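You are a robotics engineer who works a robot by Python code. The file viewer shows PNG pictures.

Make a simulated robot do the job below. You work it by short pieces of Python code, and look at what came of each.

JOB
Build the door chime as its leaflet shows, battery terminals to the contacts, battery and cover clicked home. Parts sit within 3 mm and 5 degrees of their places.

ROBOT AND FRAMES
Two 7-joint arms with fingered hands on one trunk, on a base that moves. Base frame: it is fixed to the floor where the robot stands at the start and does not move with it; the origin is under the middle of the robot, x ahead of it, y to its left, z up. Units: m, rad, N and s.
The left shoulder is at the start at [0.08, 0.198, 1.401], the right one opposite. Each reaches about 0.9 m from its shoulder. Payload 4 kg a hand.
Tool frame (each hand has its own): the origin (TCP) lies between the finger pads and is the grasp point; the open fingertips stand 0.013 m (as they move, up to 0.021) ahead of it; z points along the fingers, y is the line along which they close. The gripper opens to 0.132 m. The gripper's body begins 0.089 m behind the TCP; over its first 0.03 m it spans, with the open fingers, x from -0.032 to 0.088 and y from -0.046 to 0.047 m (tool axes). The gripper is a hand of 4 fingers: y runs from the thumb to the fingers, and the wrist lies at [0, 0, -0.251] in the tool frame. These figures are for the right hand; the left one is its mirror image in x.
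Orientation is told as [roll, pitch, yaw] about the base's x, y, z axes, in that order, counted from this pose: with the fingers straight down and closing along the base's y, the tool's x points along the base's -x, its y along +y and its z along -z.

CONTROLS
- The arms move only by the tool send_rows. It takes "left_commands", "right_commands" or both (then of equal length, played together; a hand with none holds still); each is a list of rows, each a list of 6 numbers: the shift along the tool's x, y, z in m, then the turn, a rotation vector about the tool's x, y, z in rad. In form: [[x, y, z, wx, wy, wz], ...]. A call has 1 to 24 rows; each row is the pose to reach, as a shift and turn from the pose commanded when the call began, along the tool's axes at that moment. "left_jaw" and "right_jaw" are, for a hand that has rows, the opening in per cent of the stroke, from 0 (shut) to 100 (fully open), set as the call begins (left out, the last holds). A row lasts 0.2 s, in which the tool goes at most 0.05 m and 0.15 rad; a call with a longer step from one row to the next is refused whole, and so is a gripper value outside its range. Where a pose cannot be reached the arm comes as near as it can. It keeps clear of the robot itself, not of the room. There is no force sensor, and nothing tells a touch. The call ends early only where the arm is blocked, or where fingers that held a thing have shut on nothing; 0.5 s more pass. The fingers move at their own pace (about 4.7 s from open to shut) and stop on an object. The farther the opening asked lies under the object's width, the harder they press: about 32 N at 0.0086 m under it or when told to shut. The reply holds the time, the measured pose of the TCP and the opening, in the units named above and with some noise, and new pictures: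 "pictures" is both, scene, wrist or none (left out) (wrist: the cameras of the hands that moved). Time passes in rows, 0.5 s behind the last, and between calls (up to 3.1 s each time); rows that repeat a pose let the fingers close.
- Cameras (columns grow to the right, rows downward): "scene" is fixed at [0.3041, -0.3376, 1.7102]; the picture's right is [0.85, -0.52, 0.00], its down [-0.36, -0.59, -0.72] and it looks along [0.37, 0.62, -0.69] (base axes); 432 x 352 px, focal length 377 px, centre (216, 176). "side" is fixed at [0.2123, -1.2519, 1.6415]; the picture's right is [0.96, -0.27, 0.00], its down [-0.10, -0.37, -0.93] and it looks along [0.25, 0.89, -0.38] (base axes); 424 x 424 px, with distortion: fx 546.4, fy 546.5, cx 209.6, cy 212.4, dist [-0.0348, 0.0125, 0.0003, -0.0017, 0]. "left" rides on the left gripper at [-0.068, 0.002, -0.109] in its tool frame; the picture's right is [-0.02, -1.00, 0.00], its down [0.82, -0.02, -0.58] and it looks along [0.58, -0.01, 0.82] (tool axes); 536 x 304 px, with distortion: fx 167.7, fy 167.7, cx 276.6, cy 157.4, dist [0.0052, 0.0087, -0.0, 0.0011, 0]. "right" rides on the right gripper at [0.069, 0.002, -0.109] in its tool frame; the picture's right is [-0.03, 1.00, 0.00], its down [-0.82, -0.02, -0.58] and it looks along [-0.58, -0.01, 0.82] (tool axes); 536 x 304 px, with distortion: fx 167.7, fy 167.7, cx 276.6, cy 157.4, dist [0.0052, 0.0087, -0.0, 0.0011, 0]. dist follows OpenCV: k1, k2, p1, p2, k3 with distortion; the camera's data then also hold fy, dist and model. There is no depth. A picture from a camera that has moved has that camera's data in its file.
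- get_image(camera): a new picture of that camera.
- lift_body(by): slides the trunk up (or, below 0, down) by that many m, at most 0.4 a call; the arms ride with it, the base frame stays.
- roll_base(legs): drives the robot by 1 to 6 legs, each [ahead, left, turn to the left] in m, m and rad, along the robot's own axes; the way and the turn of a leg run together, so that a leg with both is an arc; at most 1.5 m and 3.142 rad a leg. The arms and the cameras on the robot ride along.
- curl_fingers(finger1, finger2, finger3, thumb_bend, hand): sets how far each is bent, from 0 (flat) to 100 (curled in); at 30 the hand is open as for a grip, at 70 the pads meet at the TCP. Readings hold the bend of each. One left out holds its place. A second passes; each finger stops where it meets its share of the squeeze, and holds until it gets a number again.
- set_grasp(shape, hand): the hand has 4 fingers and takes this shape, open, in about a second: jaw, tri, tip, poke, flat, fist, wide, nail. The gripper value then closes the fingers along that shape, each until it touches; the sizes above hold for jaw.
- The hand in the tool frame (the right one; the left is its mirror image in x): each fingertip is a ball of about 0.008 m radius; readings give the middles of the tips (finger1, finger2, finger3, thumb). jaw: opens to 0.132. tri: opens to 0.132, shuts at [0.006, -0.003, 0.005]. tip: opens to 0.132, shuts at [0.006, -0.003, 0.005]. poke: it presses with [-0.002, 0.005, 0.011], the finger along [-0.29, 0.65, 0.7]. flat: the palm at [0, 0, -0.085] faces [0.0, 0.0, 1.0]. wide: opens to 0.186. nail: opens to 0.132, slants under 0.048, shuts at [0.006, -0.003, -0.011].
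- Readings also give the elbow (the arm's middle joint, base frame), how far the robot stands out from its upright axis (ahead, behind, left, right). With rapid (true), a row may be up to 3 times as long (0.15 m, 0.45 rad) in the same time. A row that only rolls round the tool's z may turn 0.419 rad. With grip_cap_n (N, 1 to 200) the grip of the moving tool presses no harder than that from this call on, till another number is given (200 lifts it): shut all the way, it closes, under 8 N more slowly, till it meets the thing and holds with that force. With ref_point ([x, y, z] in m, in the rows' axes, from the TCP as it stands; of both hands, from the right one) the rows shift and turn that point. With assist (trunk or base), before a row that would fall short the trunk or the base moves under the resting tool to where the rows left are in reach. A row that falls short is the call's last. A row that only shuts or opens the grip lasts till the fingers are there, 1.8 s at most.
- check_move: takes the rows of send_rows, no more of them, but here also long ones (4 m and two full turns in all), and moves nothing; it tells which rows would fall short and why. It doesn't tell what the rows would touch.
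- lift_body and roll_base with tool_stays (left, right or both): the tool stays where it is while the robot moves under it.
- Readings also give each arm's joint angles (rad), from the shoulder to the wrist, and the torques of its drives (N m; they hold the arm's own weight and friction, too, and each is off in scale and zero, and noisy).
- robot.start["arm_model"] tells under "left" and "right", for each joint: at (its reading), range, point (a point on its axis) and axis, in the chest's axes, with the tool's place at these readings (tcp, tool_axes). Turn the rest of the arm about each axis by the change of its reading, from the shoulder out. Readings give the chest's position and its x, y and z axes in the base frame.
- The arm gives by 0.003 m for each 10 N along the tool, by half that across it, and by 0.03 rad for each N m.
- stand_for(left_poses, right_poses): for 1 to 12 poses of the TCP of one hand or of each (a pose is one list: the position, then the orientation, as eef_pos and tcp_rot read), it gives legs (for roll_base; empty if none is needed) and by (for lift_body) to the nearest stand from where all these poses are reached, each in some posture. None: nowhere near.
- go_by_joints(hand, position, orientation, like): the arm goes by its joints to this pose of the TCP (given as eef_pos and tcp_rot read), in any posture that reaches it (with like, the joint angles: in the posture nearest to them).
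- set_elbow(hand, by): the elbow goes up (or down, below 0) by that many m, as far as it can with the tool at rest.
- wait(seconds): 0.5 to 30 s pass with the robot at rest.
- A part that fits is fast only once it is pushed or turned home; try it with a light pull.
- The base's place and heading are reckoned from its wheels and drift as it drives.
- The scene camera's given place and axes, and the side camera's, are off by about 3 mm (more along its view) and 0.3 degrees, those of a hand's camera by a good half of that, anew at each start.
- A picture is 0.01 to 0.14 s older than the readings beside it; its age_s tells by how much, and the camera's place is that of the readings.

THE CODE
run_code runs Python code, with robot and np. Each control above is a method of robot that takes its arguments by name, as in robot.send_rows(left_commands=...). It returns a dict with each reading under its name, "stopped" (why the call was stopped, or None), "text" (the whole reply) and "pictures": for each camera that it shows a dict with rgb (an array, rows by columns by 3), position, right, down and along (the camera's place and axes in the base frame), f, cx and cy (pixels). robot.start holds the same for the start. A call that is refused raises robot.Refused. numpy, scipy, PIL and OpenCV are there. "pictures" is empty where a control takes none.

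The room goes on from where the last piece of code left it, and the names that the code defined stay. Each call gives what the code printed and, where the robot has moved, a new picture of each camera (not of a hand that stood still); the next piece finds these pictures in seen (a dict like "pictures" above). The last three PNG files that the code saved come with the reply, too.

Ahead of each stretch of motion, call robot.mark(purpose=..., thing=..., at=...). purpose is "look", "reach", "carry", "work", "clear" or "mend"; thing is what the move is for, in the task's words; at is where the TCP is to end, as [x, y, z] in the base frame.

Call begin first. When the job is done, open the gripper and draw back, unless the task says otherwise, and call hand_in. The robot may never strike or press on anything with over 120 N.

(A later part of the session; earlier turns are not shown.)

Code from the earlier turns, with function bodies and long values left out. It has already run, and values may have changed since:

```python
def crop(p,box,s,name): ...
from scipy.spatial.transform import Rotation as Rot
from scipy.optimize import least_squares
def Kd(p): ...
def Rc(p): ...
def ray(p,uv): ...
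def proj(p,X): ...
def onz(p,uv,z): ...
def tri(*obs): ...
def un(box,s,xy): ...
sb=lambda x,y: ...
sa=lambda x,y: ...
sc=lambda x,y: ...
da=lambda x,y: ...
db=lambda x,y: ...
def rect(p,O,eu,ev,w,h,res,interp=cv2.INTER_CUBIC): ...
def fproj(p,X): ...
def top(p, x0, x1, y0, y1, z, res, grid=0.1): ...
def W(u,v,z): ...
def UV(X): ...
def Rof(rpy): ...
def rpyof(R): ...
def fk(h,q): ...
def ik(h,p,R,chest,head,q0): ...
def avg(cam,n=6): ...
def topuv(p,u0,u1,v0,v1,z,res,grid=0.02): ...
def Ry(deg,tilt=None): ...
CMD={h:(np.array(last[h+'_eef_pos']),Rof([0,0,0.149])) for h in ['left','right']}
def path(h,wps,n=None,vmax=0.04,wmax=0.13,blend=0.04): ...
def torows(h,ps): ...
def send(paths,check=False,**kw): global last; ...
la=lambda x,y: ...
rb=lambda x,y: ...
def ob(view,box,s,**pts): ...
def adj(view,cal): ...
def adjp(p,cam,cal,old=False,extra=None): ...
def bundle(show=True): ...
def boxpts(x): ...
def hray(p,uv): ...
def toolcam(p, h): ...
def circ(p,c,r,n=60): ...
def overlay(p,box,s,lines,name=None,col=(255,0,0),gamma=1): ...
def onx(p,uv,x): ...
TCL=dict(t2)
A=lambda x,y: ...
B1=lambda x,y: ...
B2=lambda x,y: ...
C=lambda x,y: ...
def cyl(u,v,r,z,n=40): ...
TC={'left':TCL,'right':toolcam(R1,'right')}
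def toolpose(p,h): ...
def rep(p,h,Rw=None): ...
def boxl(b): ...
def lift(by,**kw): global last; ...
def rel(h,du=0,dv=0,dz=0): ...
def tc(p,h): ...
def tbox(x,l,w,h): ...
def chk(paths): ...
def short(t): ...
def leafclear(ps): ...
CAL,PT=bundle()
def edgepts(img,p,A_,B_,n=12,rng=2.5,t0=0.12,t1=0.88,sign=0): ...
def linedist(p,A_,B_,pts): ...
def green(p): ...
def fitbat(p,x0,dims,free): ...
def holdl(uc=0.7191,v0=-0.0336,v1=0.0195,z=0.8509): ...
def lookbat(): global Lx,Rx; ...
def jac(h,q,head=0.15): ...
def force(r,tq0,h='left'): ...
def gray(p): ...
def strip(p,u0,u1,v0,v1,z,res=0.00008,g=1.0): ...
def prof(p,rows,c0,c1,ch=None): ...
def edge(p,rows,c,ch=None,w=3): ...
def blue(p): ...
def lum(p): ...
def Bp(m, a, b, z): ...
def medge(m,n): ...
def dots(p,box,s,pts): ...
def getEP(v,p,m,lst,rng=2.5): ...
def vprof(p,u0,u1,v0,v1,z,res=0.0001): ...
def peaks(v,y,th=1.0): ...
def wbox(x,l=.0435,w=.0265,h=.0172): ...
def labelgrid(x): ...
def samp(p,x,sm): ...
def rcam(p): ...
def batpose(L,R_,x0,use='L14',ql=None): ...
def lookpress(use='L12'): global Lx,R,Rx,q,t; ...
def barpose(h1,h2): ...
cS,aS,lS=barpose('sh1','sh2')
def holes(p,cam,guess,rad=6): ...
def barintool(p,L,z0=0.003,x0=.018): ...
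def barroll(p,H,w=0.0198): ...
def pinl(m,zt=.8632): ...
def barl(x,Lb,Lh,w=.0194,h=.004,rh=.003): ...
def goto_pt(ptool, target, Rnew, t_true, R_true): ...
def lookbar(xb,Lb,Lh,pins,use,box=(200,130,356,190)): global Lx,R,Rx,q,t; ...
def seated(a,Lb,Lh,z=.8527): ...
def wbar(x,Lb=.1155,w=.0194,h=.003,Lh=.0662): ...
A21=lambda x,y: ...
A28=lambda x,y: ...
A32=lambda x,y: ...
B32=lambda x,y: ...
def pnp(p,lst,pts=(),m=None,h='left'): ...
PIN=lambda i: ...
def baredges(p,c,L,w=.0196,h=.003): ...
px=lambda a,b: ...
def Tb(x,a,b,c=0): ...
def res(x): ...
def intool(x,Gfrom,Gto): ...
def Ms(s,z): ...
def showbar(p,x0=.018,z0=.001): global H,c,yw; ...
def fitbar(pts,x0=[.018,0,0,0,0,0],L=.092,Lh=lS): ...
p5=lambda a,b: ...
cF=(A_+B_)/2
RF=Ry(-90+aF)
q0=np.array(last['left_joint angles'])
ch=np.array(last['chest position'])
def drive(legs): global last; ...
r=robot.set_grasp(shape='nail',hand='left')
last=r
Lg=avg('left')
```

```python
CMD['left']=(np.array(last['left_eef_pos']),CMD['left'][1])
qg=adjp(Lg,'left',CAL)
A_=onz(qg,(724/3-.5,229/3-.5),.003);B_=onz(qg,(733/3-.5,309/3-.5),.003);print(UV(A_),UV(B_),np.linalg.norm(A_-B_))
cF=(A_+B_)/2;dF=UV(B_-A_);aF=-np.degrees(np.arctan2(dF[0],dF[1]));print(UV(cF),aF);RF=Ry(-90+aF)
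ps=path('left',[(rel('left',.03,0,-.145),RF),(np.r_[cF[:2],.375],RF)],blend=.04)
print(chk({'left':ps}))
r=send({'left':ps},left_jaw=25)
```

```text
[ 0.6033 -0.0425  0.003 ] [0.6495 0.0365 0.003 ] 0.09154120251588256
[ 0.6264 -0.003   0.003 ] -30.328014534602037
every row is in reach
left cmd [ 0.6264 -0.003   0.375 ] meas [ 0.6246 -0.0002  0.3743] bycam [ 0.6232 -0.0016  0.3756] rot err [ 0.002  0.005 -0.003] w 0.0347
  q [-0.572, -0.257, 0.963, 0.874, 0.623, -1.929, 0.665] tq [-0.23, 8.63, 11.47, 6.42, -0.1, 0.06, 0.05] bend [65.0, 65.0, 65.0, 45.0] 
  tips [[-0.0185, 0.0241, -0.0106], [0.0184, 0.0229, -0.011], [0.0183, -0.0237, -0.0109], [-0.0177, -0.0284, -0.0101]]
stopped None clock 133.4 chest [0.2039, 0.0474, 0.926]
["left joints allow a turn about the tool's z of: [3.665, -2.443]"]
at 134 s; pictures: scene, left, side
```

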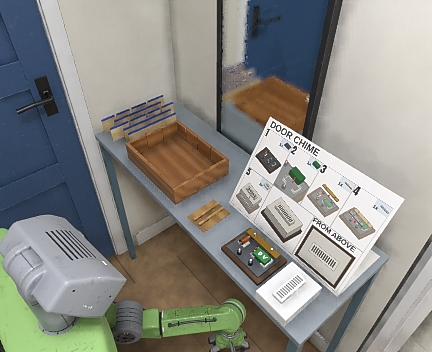

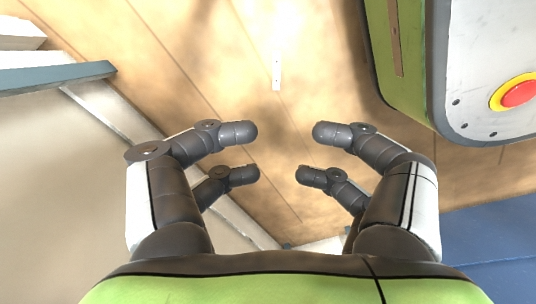

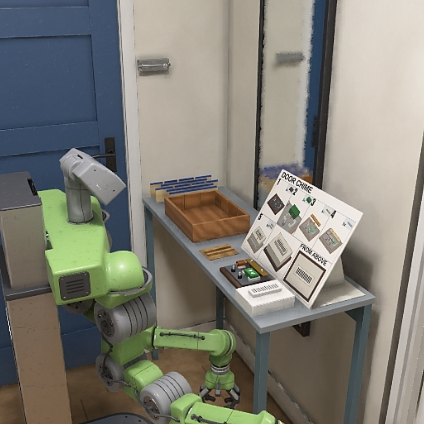

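```python
print(last['trunk travel left (down, up)'],last['right_elbow'],last['left_elbow'])
r=lift(-.32)
print(r['text'])
Lh=avg('left');crop(Lh,(180,60,380,210),7,'a.png')
Rh=avg('right');crop(Rh,(400,90,536,200),9,'b.png')
```

```text
[-0.34, 0.5] [0.3824, -0.2606, 0.7668] [0.3386, 0.2151, 0.6587]
lift None [0.2045, 0.047, 0.6117] [ 0.6238 -0.0018  0.0563] [ 0.4424 -0.5905  0.282 ] [0.07, 8.91, 11.51, 6.63, 0.01, 0.01, 0.04] 137.6
clock: 137.6
left_eef_pos: [0.6172, 0.0904, 0.0563]
left_tcp_rot: [-0.003, 0.002, -1.955]
left_gripper_width: 0.0334
left_shape: nail
left_bend: [65.0, 65.0, 65.0, 50.0]
left_fingertips: [[-0.018, 0.0251, -0.0114], [0.0184, 0.0229, -0.011], [0.0183, -0.0237, -0.0109], [-0.0183, -0.0251, -0.0106]]
left_joint angles: [-0.572, -0.227, 0.883, 0.935, 0.627, -1.939, 0.672]
left_joint torques: [0.07, 8.91, 11.51, 6.63, 0.01, 0.01, 0.04]
left_elbow: [0.3378, 0.2165, 0.3392]
right_eef_pos: [0.5248, -0.5186, 0.282]
right_tcp_rot: [0.001, 0.003, 0.145]
right_gripper_width: 0.1319
right_shape: jaw
right_bend: [30.0, 30.0, 30.0, 30.0]
right_fingertips: [[0.0174, 0.0734, 0.0049], [-0.0173, 0.0741, 0.0053], [-0.0172, -0.0739, 0.0057], [0.0179, -0.074, 0.005]]
right_joint angles: [1.211, -0.164, 1.499, 0.654, 2.044, 2.639, -0.737]
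right_joint torques: [0.2, 13.82, 10.48, 7.64, 0.06, -0.09, 0.16]
right_elbow: [0.3831, -0.2602, 0.4443]
trunk travel left (down, up): [-0.02, 0.82]
robot x, y, heading: [0.2031, 0.0499, 0.146]
stands out: [0.493, 0.275, 0.297, 0.691]
chest position: [0.2045, 0.047, 0.6117]
chest axes: [[0.9893, 0.1461, -0.0014], [-0.1461, 0.9893, 0.0016], [0.0016, -0.0013, 1.0]]
at 138 s; pictures: scene, right, left, side, a.png, b.png
```

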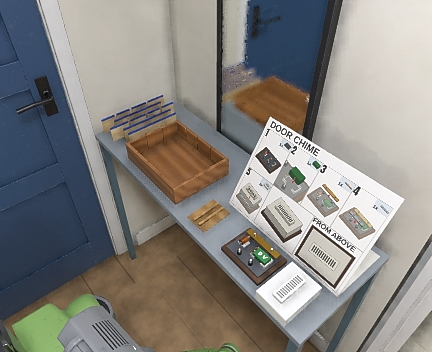

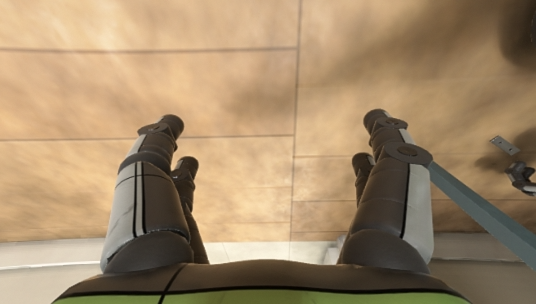

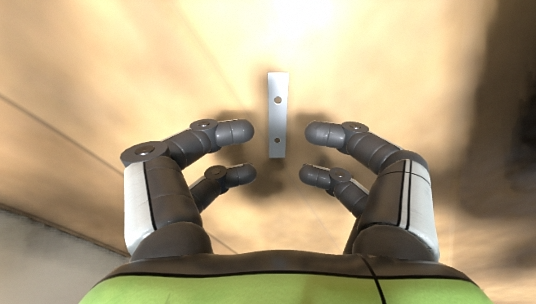

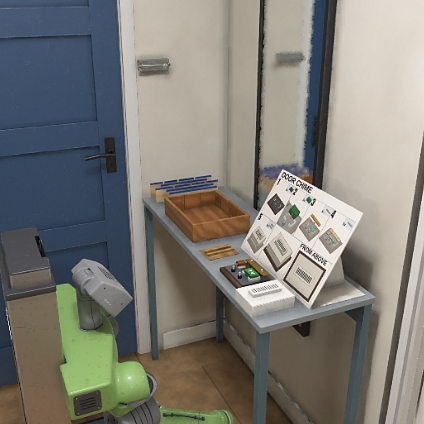

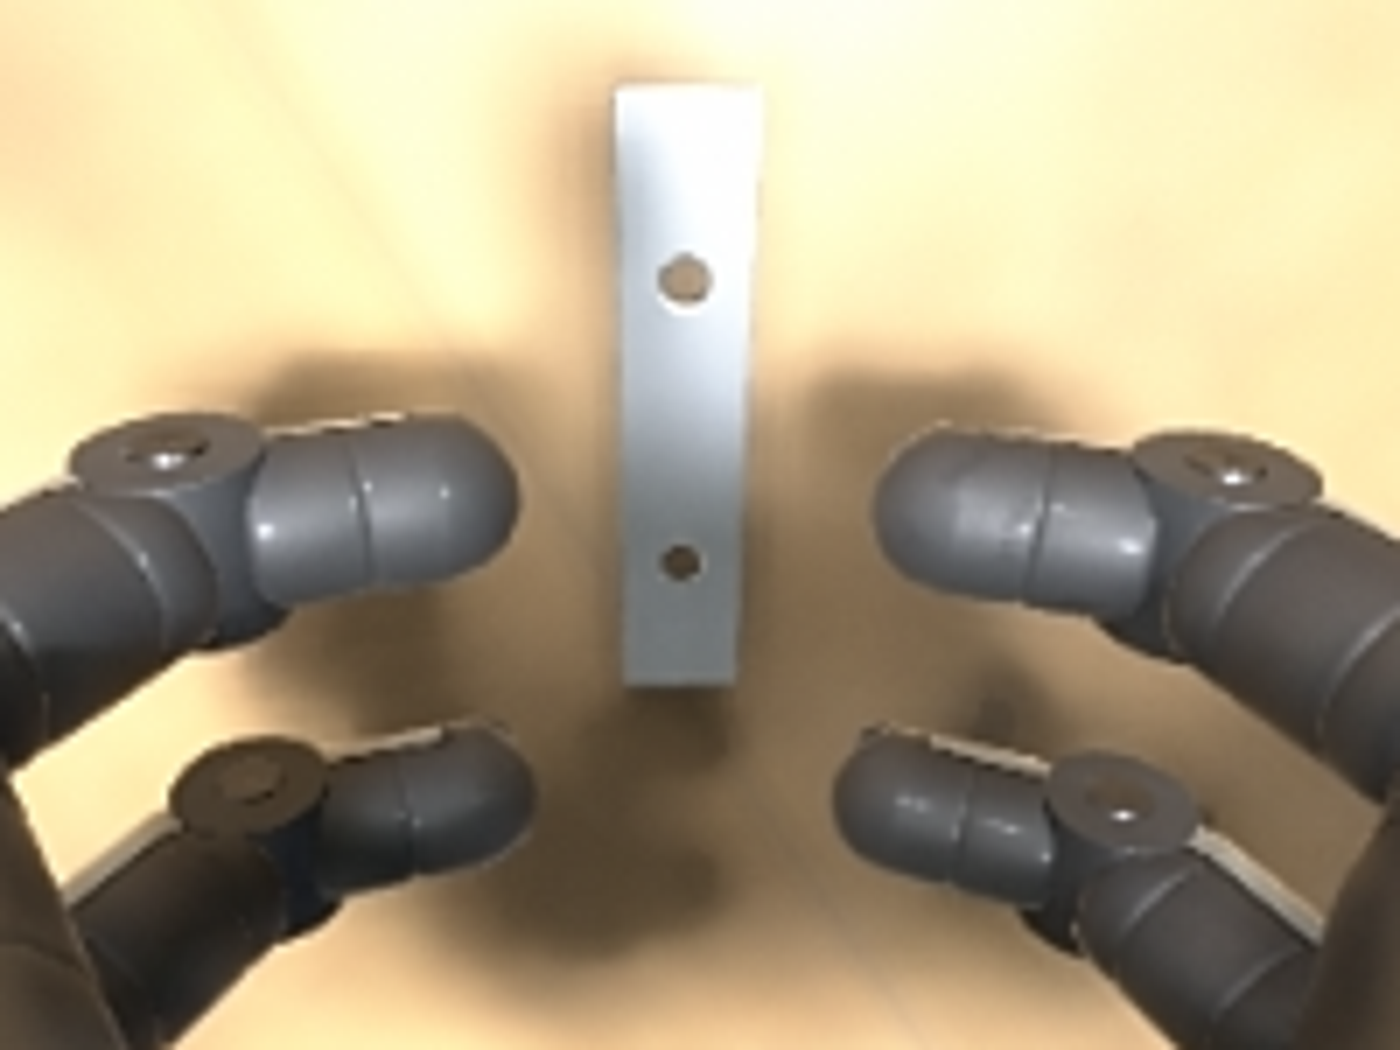

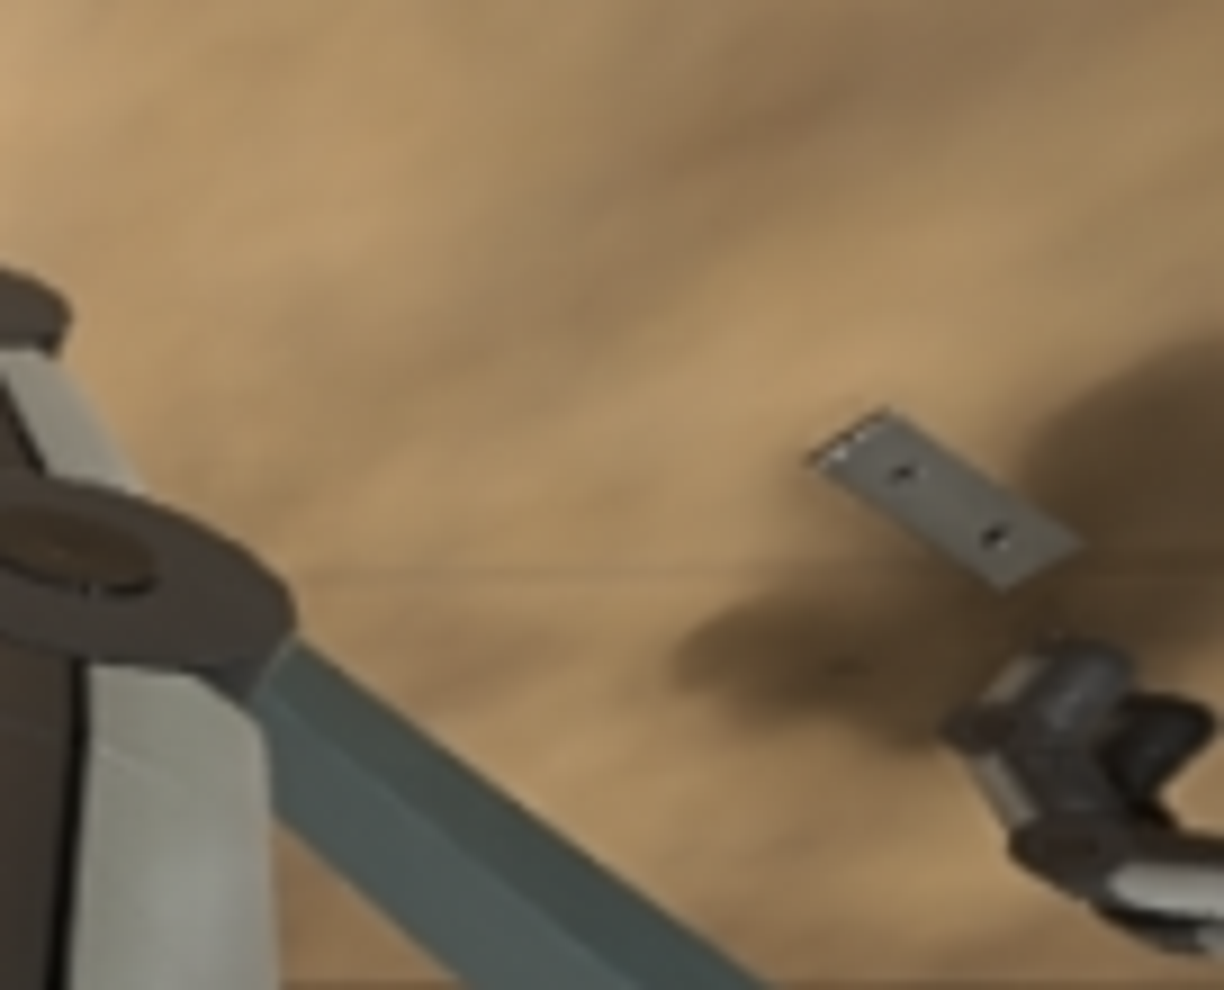

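```python
def fitX(p,x0,z0,y0=0):
    uv=holes(p,TCL,[[x0-lS/2,y0,z0],[x0+lS/2,y0,z0]])
    z=least_squares(lambda z:np.linalg.norm(onz(TCL,uv[0],z[0])-onz(TCL,uv[1],z[0]))-lS,[z0],x_scale=.001,xtol=1e-12,ftol=1e-14,gtol=1e-14).x[0]
    H=np.array([onz(TCL,u,z) for u in uv]);print('px',uv.round(2).tolist(),'holes',H.round(4).tolist());return H
p7=lambda a,b:np.array([180+a/7-.5,60+b/7-.5])
xF=fitbar([p7(685,279),p7(680,563),p7(767,88),p7(615,87),p7(736,686),p7(624,686)],x0=[0,0,.053,0,0,np.pi/2])
H=fitX(Lh,xF[0],xF[2],xF[1]);c=H.mean(0);yw=np.arctan2(H[1,1]-H[0,1],H[1,0]-H[0,0]);print(c,np.degrees(yw),UV(CMD['left'][0]))
```

```text
[0.0021 0.0002 0.0551] yaw,pitch,roll [89.5  1.4  1.3] ends [-0.0439  0.0006  0.0562] [ 0.048  -0.0002  0.054 ] res 0.24
px [[277.12, 99.58], [276.81, 139.94]] holes [[-0.0205, 0.0009, 0.0536], [0.0238, 0.0, 0.0536]]
[0.0016 0.0004 0.0536] -1.0513967770094772 [ 0.6264 -0.003   0.055 ]
at 138 s; pictures: none, as the robot has not moved
```

```python
RF2=RF@Rot.from_rotvec([0,0,np.radians(-.7)]).as_matrix()
gF=CMD['left'][0]+RF@np.array([0,.0003,.052])
ps=path('left',[(gF,RF2)],n=5);print(chk({'left':ps}))
r=send({'left':ps});TQF=np.array(r['left_joint torques'])
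def lookF(z0,x0=.0016):
    global Li,Ri,H,c,yw
    Li=avg('left');Ri=avg('right');print('F',force(last,TQF))
    H=fitX(Li,x0,z0);c=H.mean(0);yw=np.arctan2(H[1,1]-H[0,1],H[1,0]-H[0,0]);print(c,np.degrees(yw))
    overlay(TCL|{'rgb':Li['rgb']},(190,60,370,210),7,barl(np.r_[c,0,0,np.pi/2+yw],.092,lS,h=.003),'a.png');crop(Ri,(470,115,536,185),16,'b.png')
lookF(.002)
```

```text
every row is in reach
left cmd [ 0.6266 -0.0031  0.003 ] meas [ 0.6253 -0.0021  0.0246] bycam [ 0.6243 -0.0014  0.0244] rot err [ 0.005  0.    -0.006] w 0.0334
  q [-0.572, -0.164, 0.785, 0.88, 0.565, -1.815, 0.618] tq [0.12, 9.76, 7.28, 4.43, -0.04, 0.0, 0.08] bend [65.0, 65.0, 65.0, 50.0] 
  tips [[-0.018, 0.0251, -0.0114], [0.0184, 0.0229, -0.011], [0.0183, -0.0237, -0.0109], [-0.0183, -0.0251, -0.0106]]
stopped stopped in row 5 (left hand): the arm was blocked; the commanded pose is now the measured one clock 139.3 chest [0.2025, 0.048, 0.6124]
["left joints allow a turn about the tool's z of: [0.0, -2.443]"]
F [0. 0. 0. 0. 0. 0.]
px [[269.44, 125.0], [273.97, 168.51]] holes [[-0.0126, 0.0068, 0.0126], [0.0315, 0.0026, 0.0126]]
[0.0094 0.0047 0.0126] -5.494738094644106
at 139 s; pictures: scene, left, side, a.png, b.png
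```

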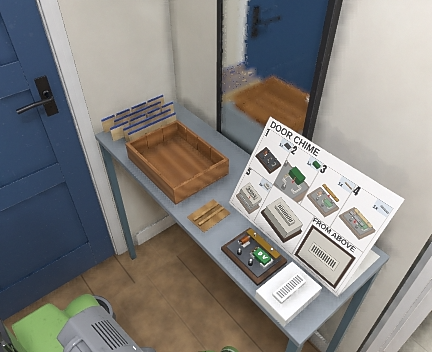

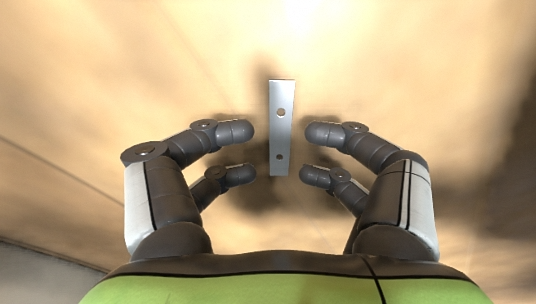

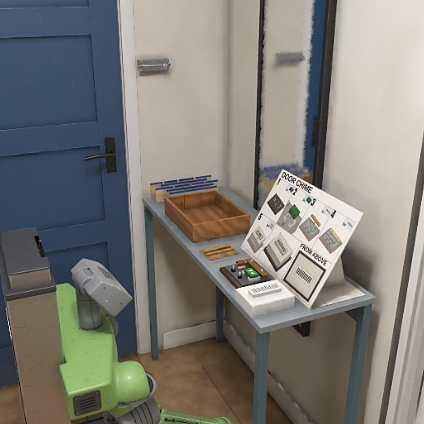

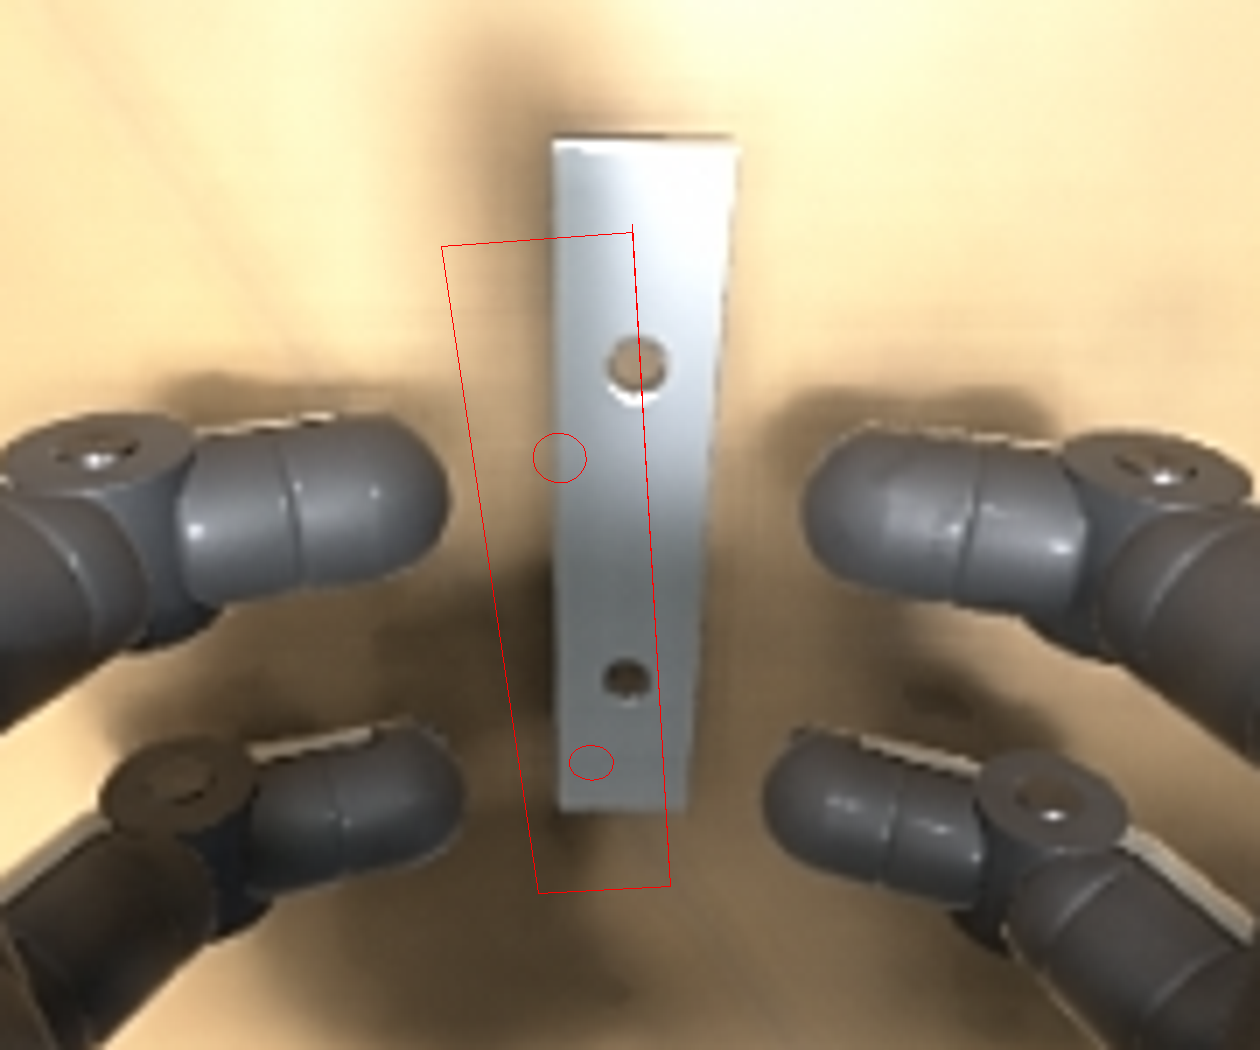

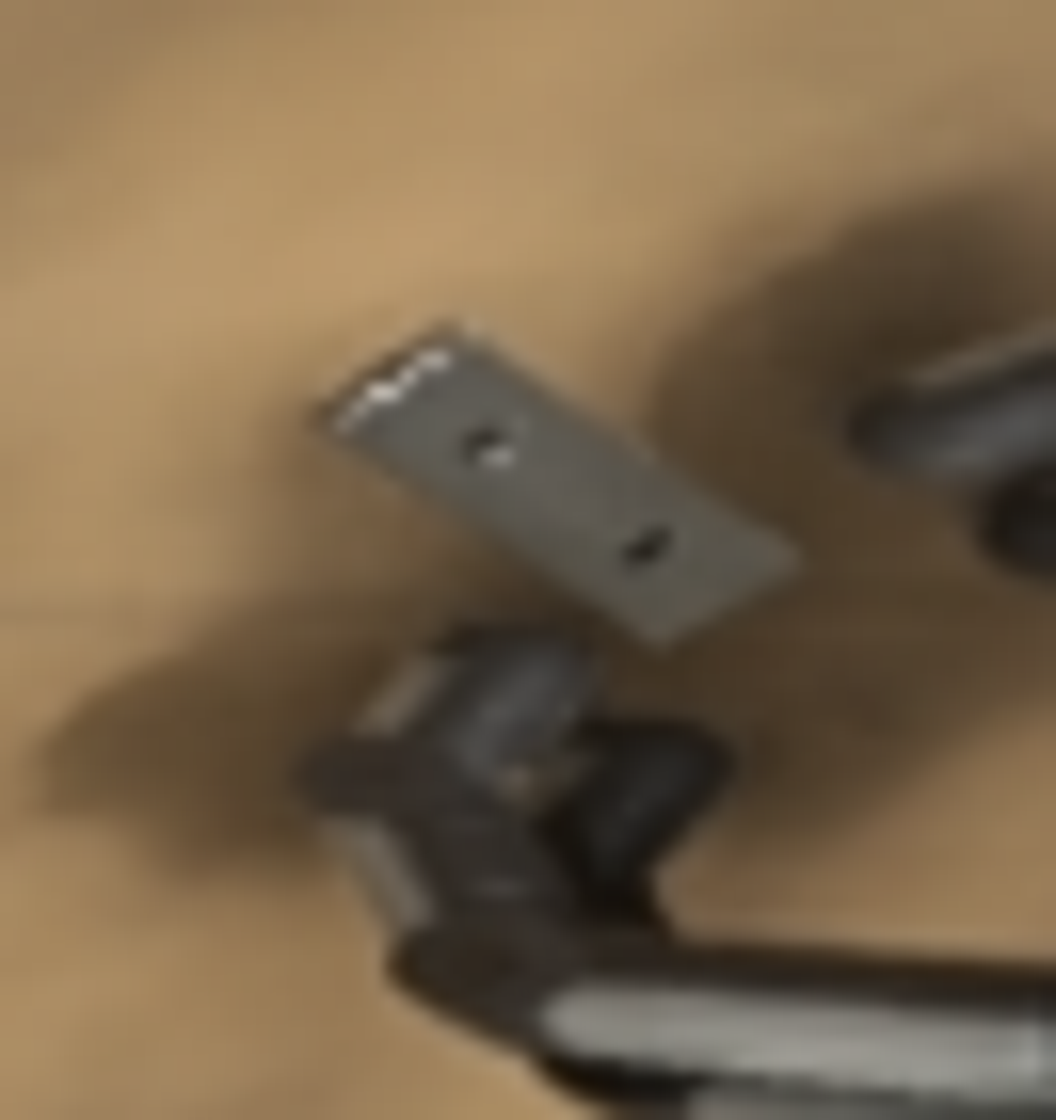

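```python
print(last['left_elbow'])
CMD['left']=(np.array(last['left_eef_pos']),Rof(last['left_tcp_rot']))
q0=np.array(last['left_joint angles']);ch=np.array(last['chest position'])
for by in (0,.04,.06,.08,.1):
    qq,e,pts=ik('left',np.r_[cF[:2],-.004],RF,ch+[0,0,by],.146,q0);print(by,qq.round(2),round(e,4),'elbow',UV(pts[3]),UV(pts[4]))
r=lift(.07);print(r['left_elbow'],r['left_joint angles'])
```

```text
[0.3438, 0.2139, 0.332]
0 [-0.57 -0.1   0.7   0.83  0.52 -1.71  0.56] 0.0 elbow [0.3765 0.157  0.3269] [0.4534 0.1077 0.2772]
0.04 [-0.57 -0.01  0.57  0.75  0.46 -1.56  0.5 ] 0.0 elbow [0.3862 0.1507 0.3617] [0.4576 0.105  0.3015]
0.06 [-0.57  0.05  0.5   0.7   0.43 -1.47  0.47] 0.0 elbow [0.3931 0.1463 0.3802] [0.461  0.1028 0.3145]
0.08 [-0.57  0.12  0.41  0.64  0.39 -1.38  0.43] 0.0 elbow [0.4016 0.1408 0.3997] [0.4654 0.1    0.3284]
0.1 [-0.57  0.21  0.31  0.57  0.36 -1.28  0.4 ] 0.0 elbow [0.4127 0.1337 0.4206] [0.4714 0.0961 0.3435]
lift None [0.2049, 0.0479, 0.681] [ 0.6265 -0.001   0.0919] [ 0.4412 -0.5921  0.3508] [0.3, 8.96, 10.97, 6.28, 0.07, -0.05, 0.05] 140.8
[0.3479, 0.2133, 0.4015] [-0.572, -0.173, 0.803, 0.869, 0.567, -1.815, 0.618]
at 141 s; pictures: scene, right, left, side
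```

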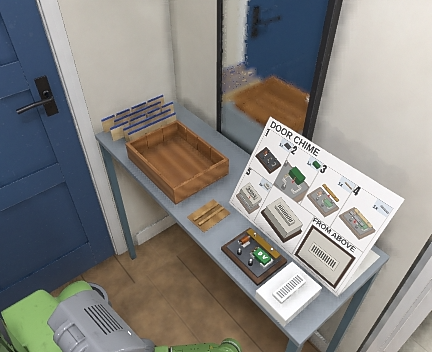

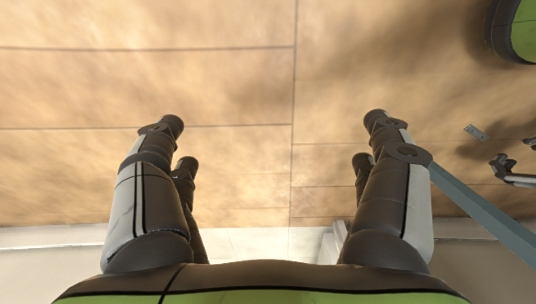

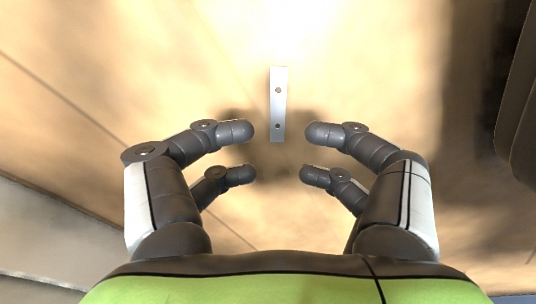

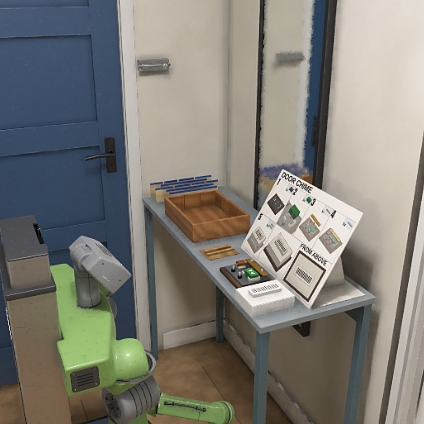

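```python
Lh=avg('left');H=fitX(Lh,.0,.09,-.002);c=H.mean(0);yw=np.arctan2(H[1,1]-H[0,1],H[1,0]-H[0,0]);print(c,np.degrees(yw))
Rm=Rc(adjp(Lh,'left',CAL))@Rc(TC['left']).T
print('tilt now',np.degrees(UV(Rot.from_matrix(Rm@RF.T).as_rotvec())).round(2))
CMD['left']=(np.array(last['left_eef_pos']),Rm)
bF=CMD['left'][0]+Rm@c;print(UV(bF))
RF2=RF@Rot.from_rotvec([0,0,np.radians(-.7)]).as_matrix()
gF=np.r_[(bF-RF2@np.array([.0015,0,0]))[:2],.006]
ps=path('left',[(gF,RF2)],n=7);print(chk({'left':ps}))
r=send({'left':ps});TQF=np.array(r['left_joint torques']);print(r['left_elbow'])
lookF(.003)
```

```text
px [[277.66, 89.72], [277.11, 125.55]] holes [[-0.0206, 0.0001, 0.0915], [0.0237, -0.0004, 0.0915]]
[ 0.0016 -0.0001  0.0915] -0.6859599777902664
tilt now [0.22 0.02 0.27]
[0.6272 0.0008 0.0005]
every row is in reach
left cmd [ 0.6264 -0.0005  0.006 ] meas [0.6252 0.0003 0.0066] bycam [ 0.6249 -0.0004  0.0072] rot err [0.006 0.002 0.001] w 0.0334
  q [-0.569, 0.021, 0.529, 0.695, 0.426, -1.478, 0.483] tq [-0.24, 10.9, 9.74, 5.24, -0.05, -0.05, 0.04] bend [65.0, 65.0, 65.0, 50.0] 
  tips [[-0.018, 0.0251, -0.0114], [0.0184, 0.0229, -0.011], [0.0183, -0.0237, -0.0109], [-0.0183, -0.0251, -0.0106]]
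stopped None clock 143.2 chest [0.2049, 0.0479, 0.6811]
["left joints allow a turn about the tool's z of: [3.491, -2.443]"]
[0.3652, 0.2048, 0.3907]
F [0. 0. 0. 0. 0. 0.]
px [[277.75, 120.95], [277.17, 166.95]] holes [[-0.0177, 0.0004, 0.0089], [0.0265, -0.0003, 0.0089]]
[0.0044 0.0001 0.0089] -0.9320136930278495
at 143 s; pictures: scene, left, side, a.png, b.png
```

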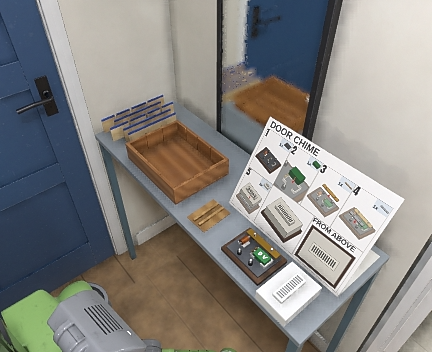

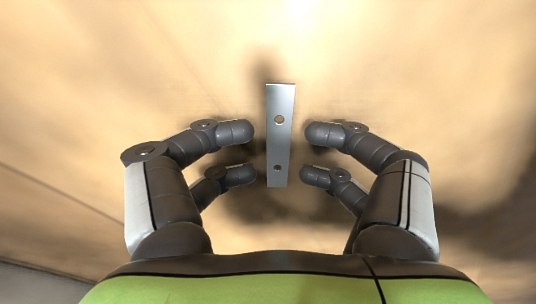

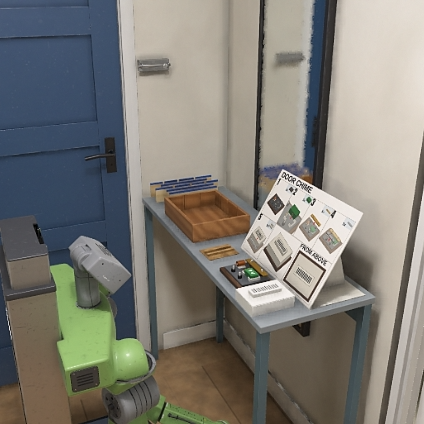

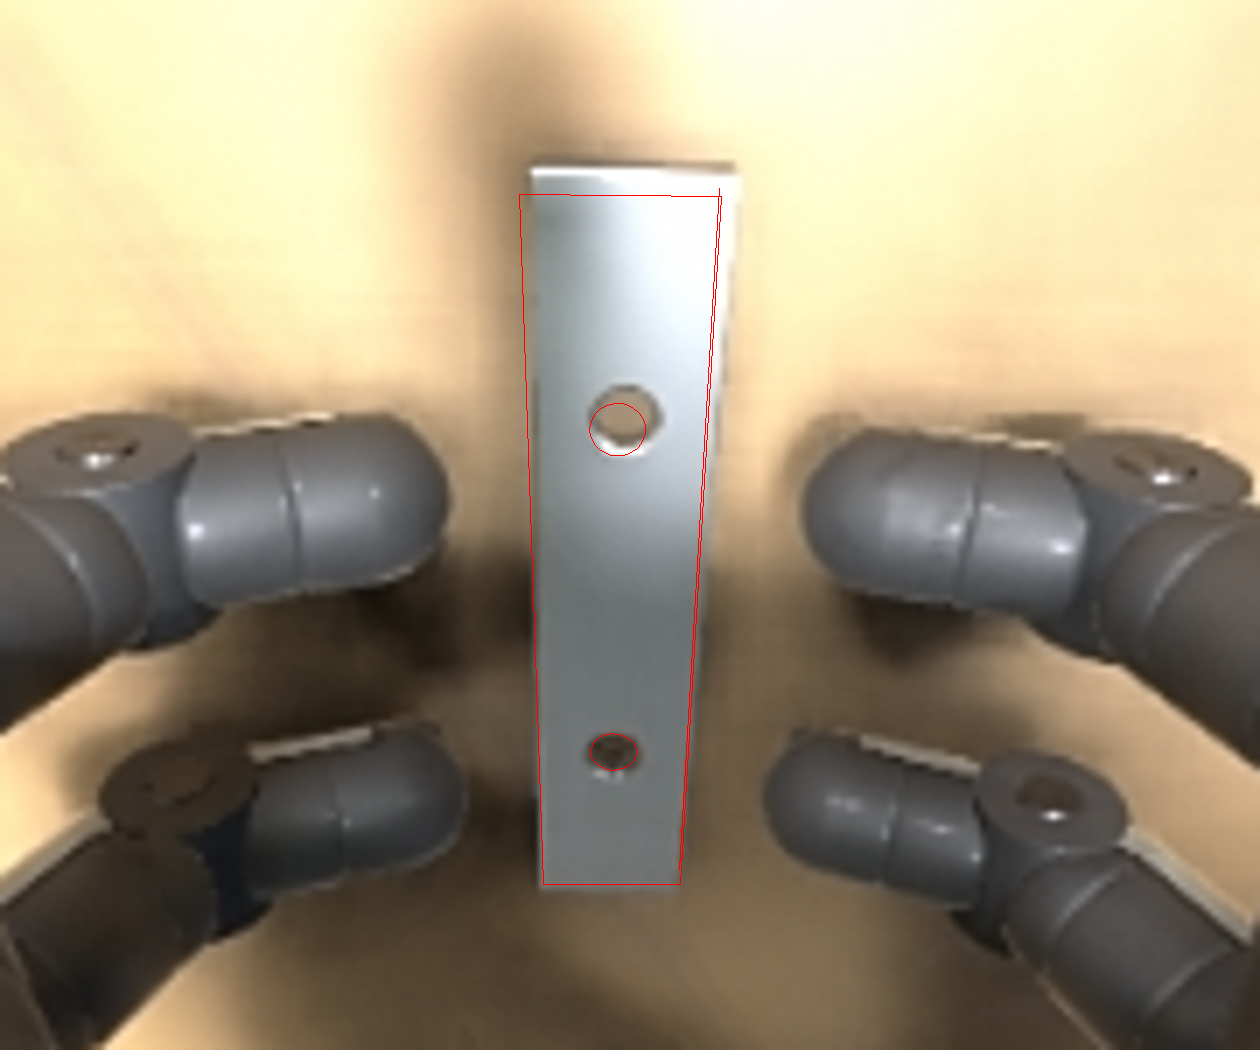

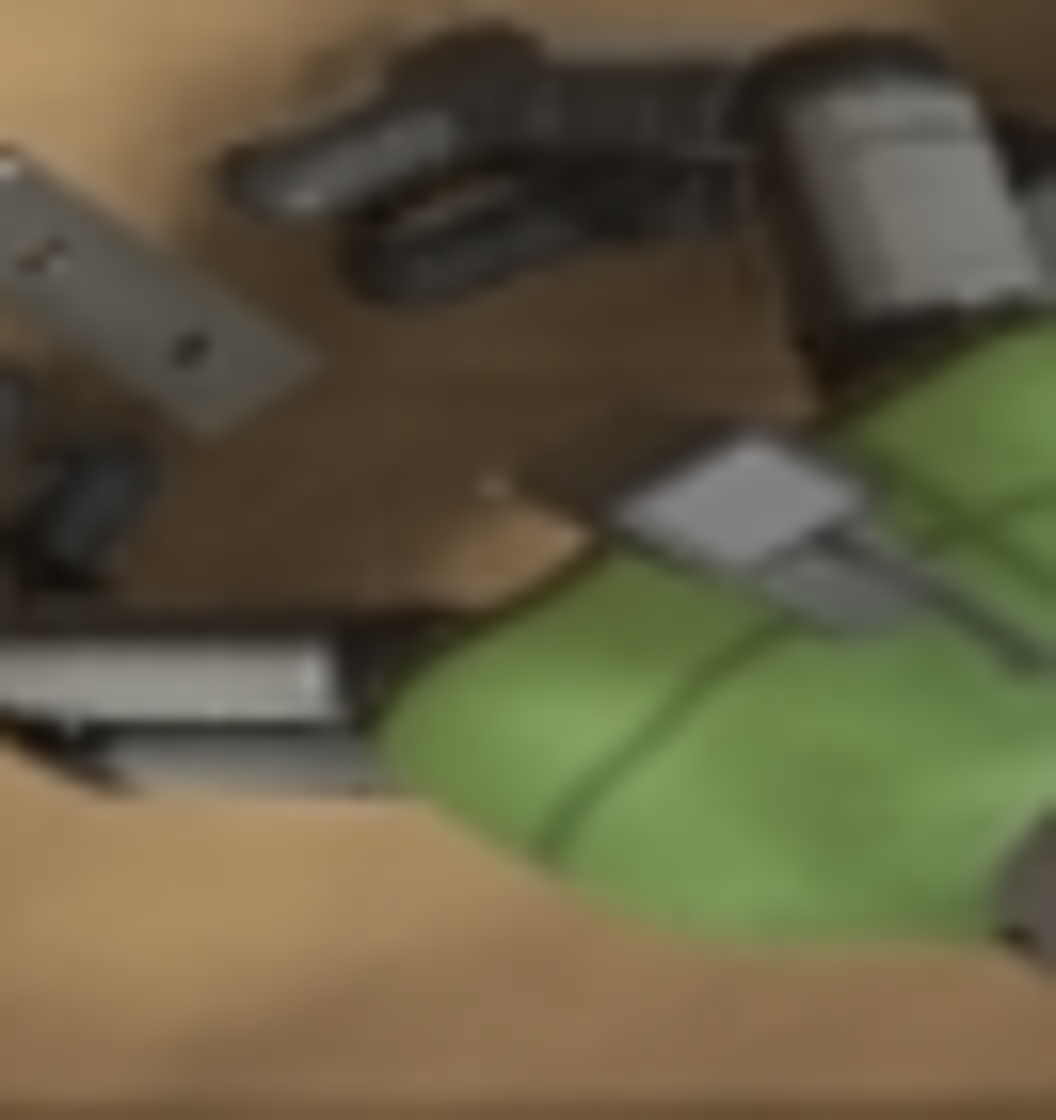

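```python
p7=lambda a,b:np.array([190+a/7-.5,60+b/7-.5])
xF=fitbar([p7(625,420),p7(614,755),p7(741,172),p7(530,170),p7(686,890),p7(539,890)],x0=[0,0,.005,0,0,np.pi/2])
RF3=RF2@Rot.from_rotvec([0,0,np.radians(.4)]).as_matrix()
g=CMD['left'][0]+RF2@np.array([0,xF[1],.009])
r=send({'left':path('left',[(g,RF3)],n=3)})
def lookF(x=None):
    global Li,Ri
    Li=avg('left');Ri=avg('right');print('F',force(last,TQF))
    overlay(TCL|{'rgb':Li['rgb']},(190,60,370,210),7,[] if x is None else barl(x,.092,lS,h=.003),'a.png');crop(Ri,(450,110,516,170),16,'b.png')
lookF()
```

```text
[ 0.0012 -0.0004  0.0043] yaw,pitch,roll [89.9 -0.3  1.4] ends [-0.0448 -0.0003  0.0041] [ 0.0472 -0.0005  0.0045] res 0.51
left cmd [ 0.6261 -0.0003 -0.003 ] meas [ 0.6234 -0.0008 -0.0015] bycam [ 0.6234 -0.0019 -0.0023] rot err [ 0.006  0.003 -0.001] w 0.0334
  q [-0.572, 0.052, 0.494, 0.668, 0.412, -1.443, 0.464] tq [0.01, 10.16, 9.64, 5.76, 0.01, 0.02, -0.02] bend [65.0, 65.0, 65.0, 50.0] 
  tips [[-0.0182, 0.0241, -0.0107], [0.0184, 0.0229, -0.011], [0.0183, -0.0237, -0.0109], [-0.0183, -0.0251, -0.0106]]
stopped None clock 144.2 chest [0.2049, 0.0479, 0.6811]
["left joints allow a turn about the tool's z of: [3.491, -2.618]"]
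F [-0.    0.02 -0.05  0.1   0.03  0.05]
at 144 s; pictures: scene, left, side, a.png, b.png
```

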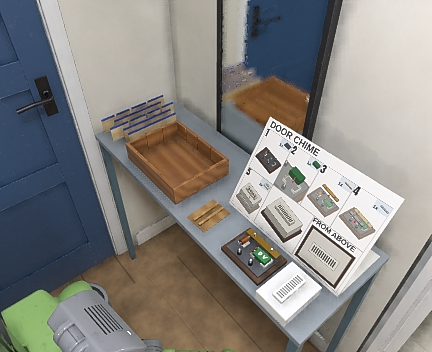

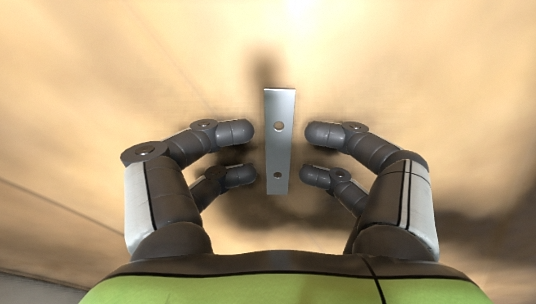

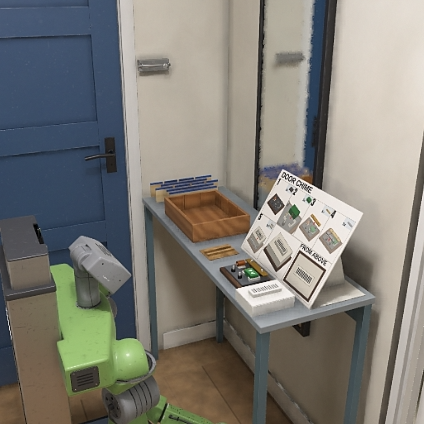

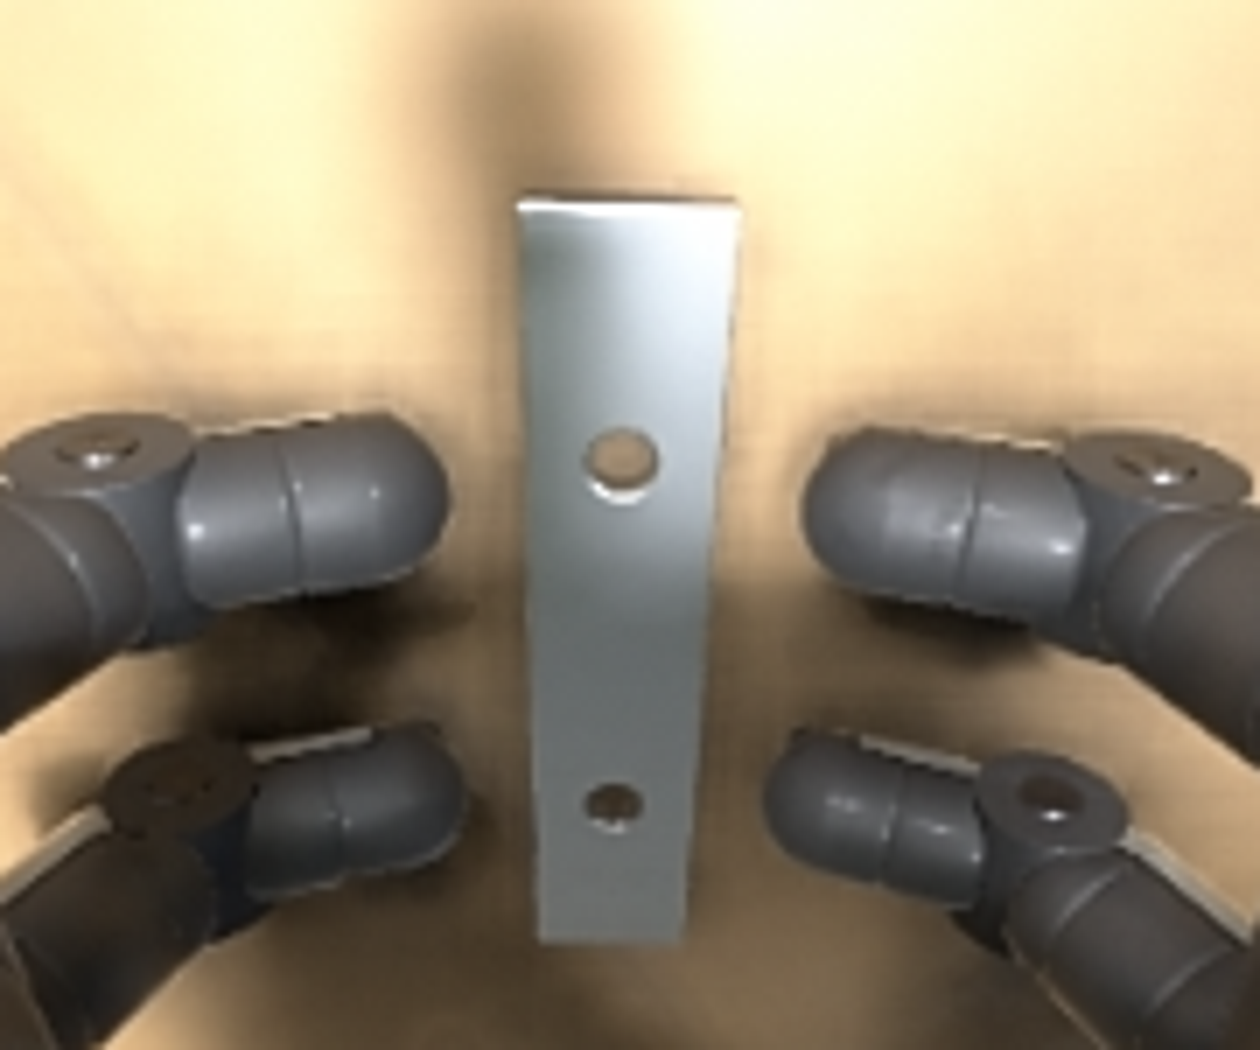

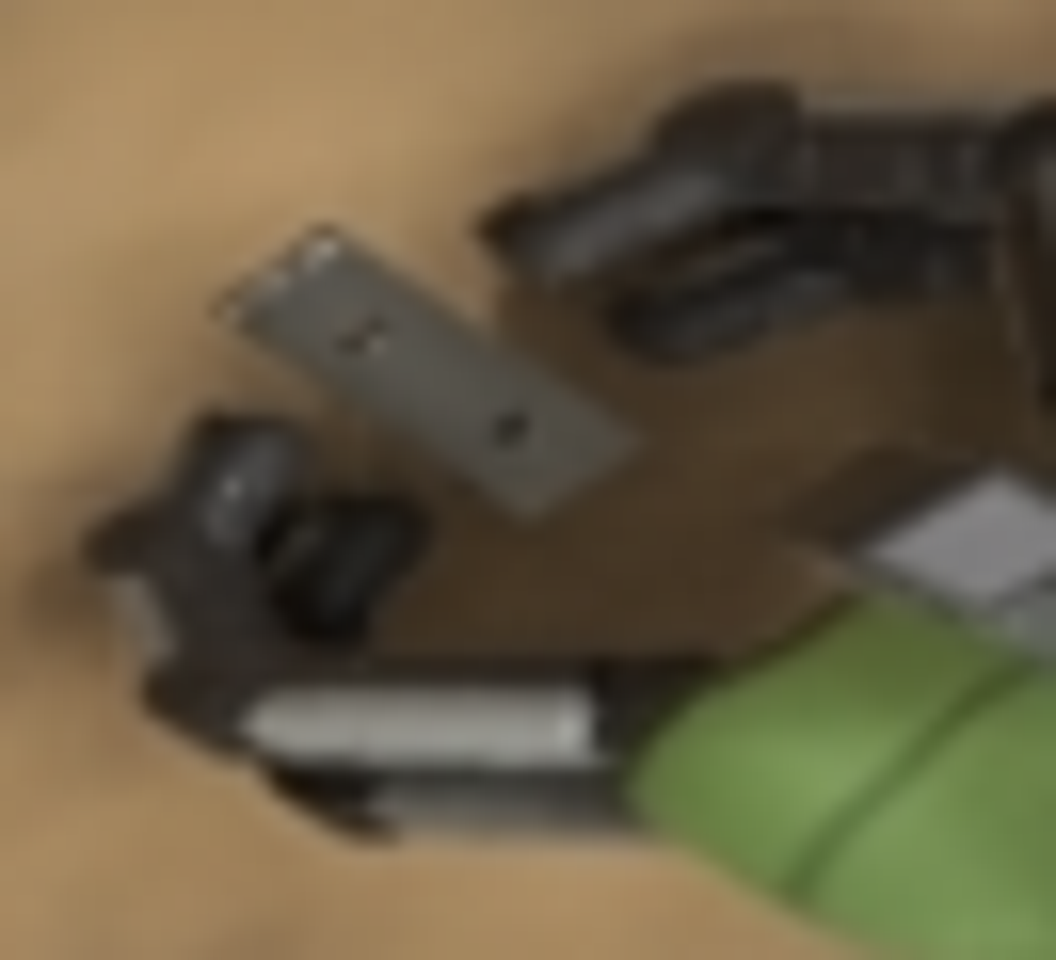

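```python
xF=fitbar([p7(621,466),p7(614,808),p7(743,205),p7(516,202),p7(686,945),p7(539,943)],x0=[0,0,.005,0,0,np.pi/2])
r=send({'left':path('left',[(rel('left',0,0,-.0025),None)],n=1)})
x2=xF.copy();x2[2]-=.0025
lookF(x2)
```

```text
[ 0.0018 -0.0001 -0.0051] yaw,pitch,roll [89.4 -0.6 -0.2] ends [-0.0442  0.0003 -0.0056] [ 0.0478 -0.0006 -0.0046] res 0.27
left cmd [ 0.6261 -0.0003 -0.0055] meas [ 0.6257 -0.0024 -0.0019] bycam [ 0.6243 -0.0037 -0.0035] rot err [ 0.005  0.001 -0.001] w 0.0335
  q [-0.572, 0.061, 0.487, 0.661, 0.408, -1.435, 0.461] tq [-0.01, 10.04, 8.55, 4.51, -0.08, 0.44, -0.01] bend [65.0, 65.0, 65.0, 50.0] 
  tips [[-0.0182, 0.0241, -0.0107], [0.0184, 0.0229, -0.011], [0.0171, -0.0246, -0.0111], [-0.0183, -0.0251, -0.0106]]
stopped None clock 144.5 chest [0.2047, 0.0479, 0.6812]
["left joints allow a turn about the tool's z of: [3.491, -2.618]"]
F [-2.31  1.17  6.46  0.03 -0.02  0.04]
at 145 s; pictures: scene, side, a.png, b.png
```

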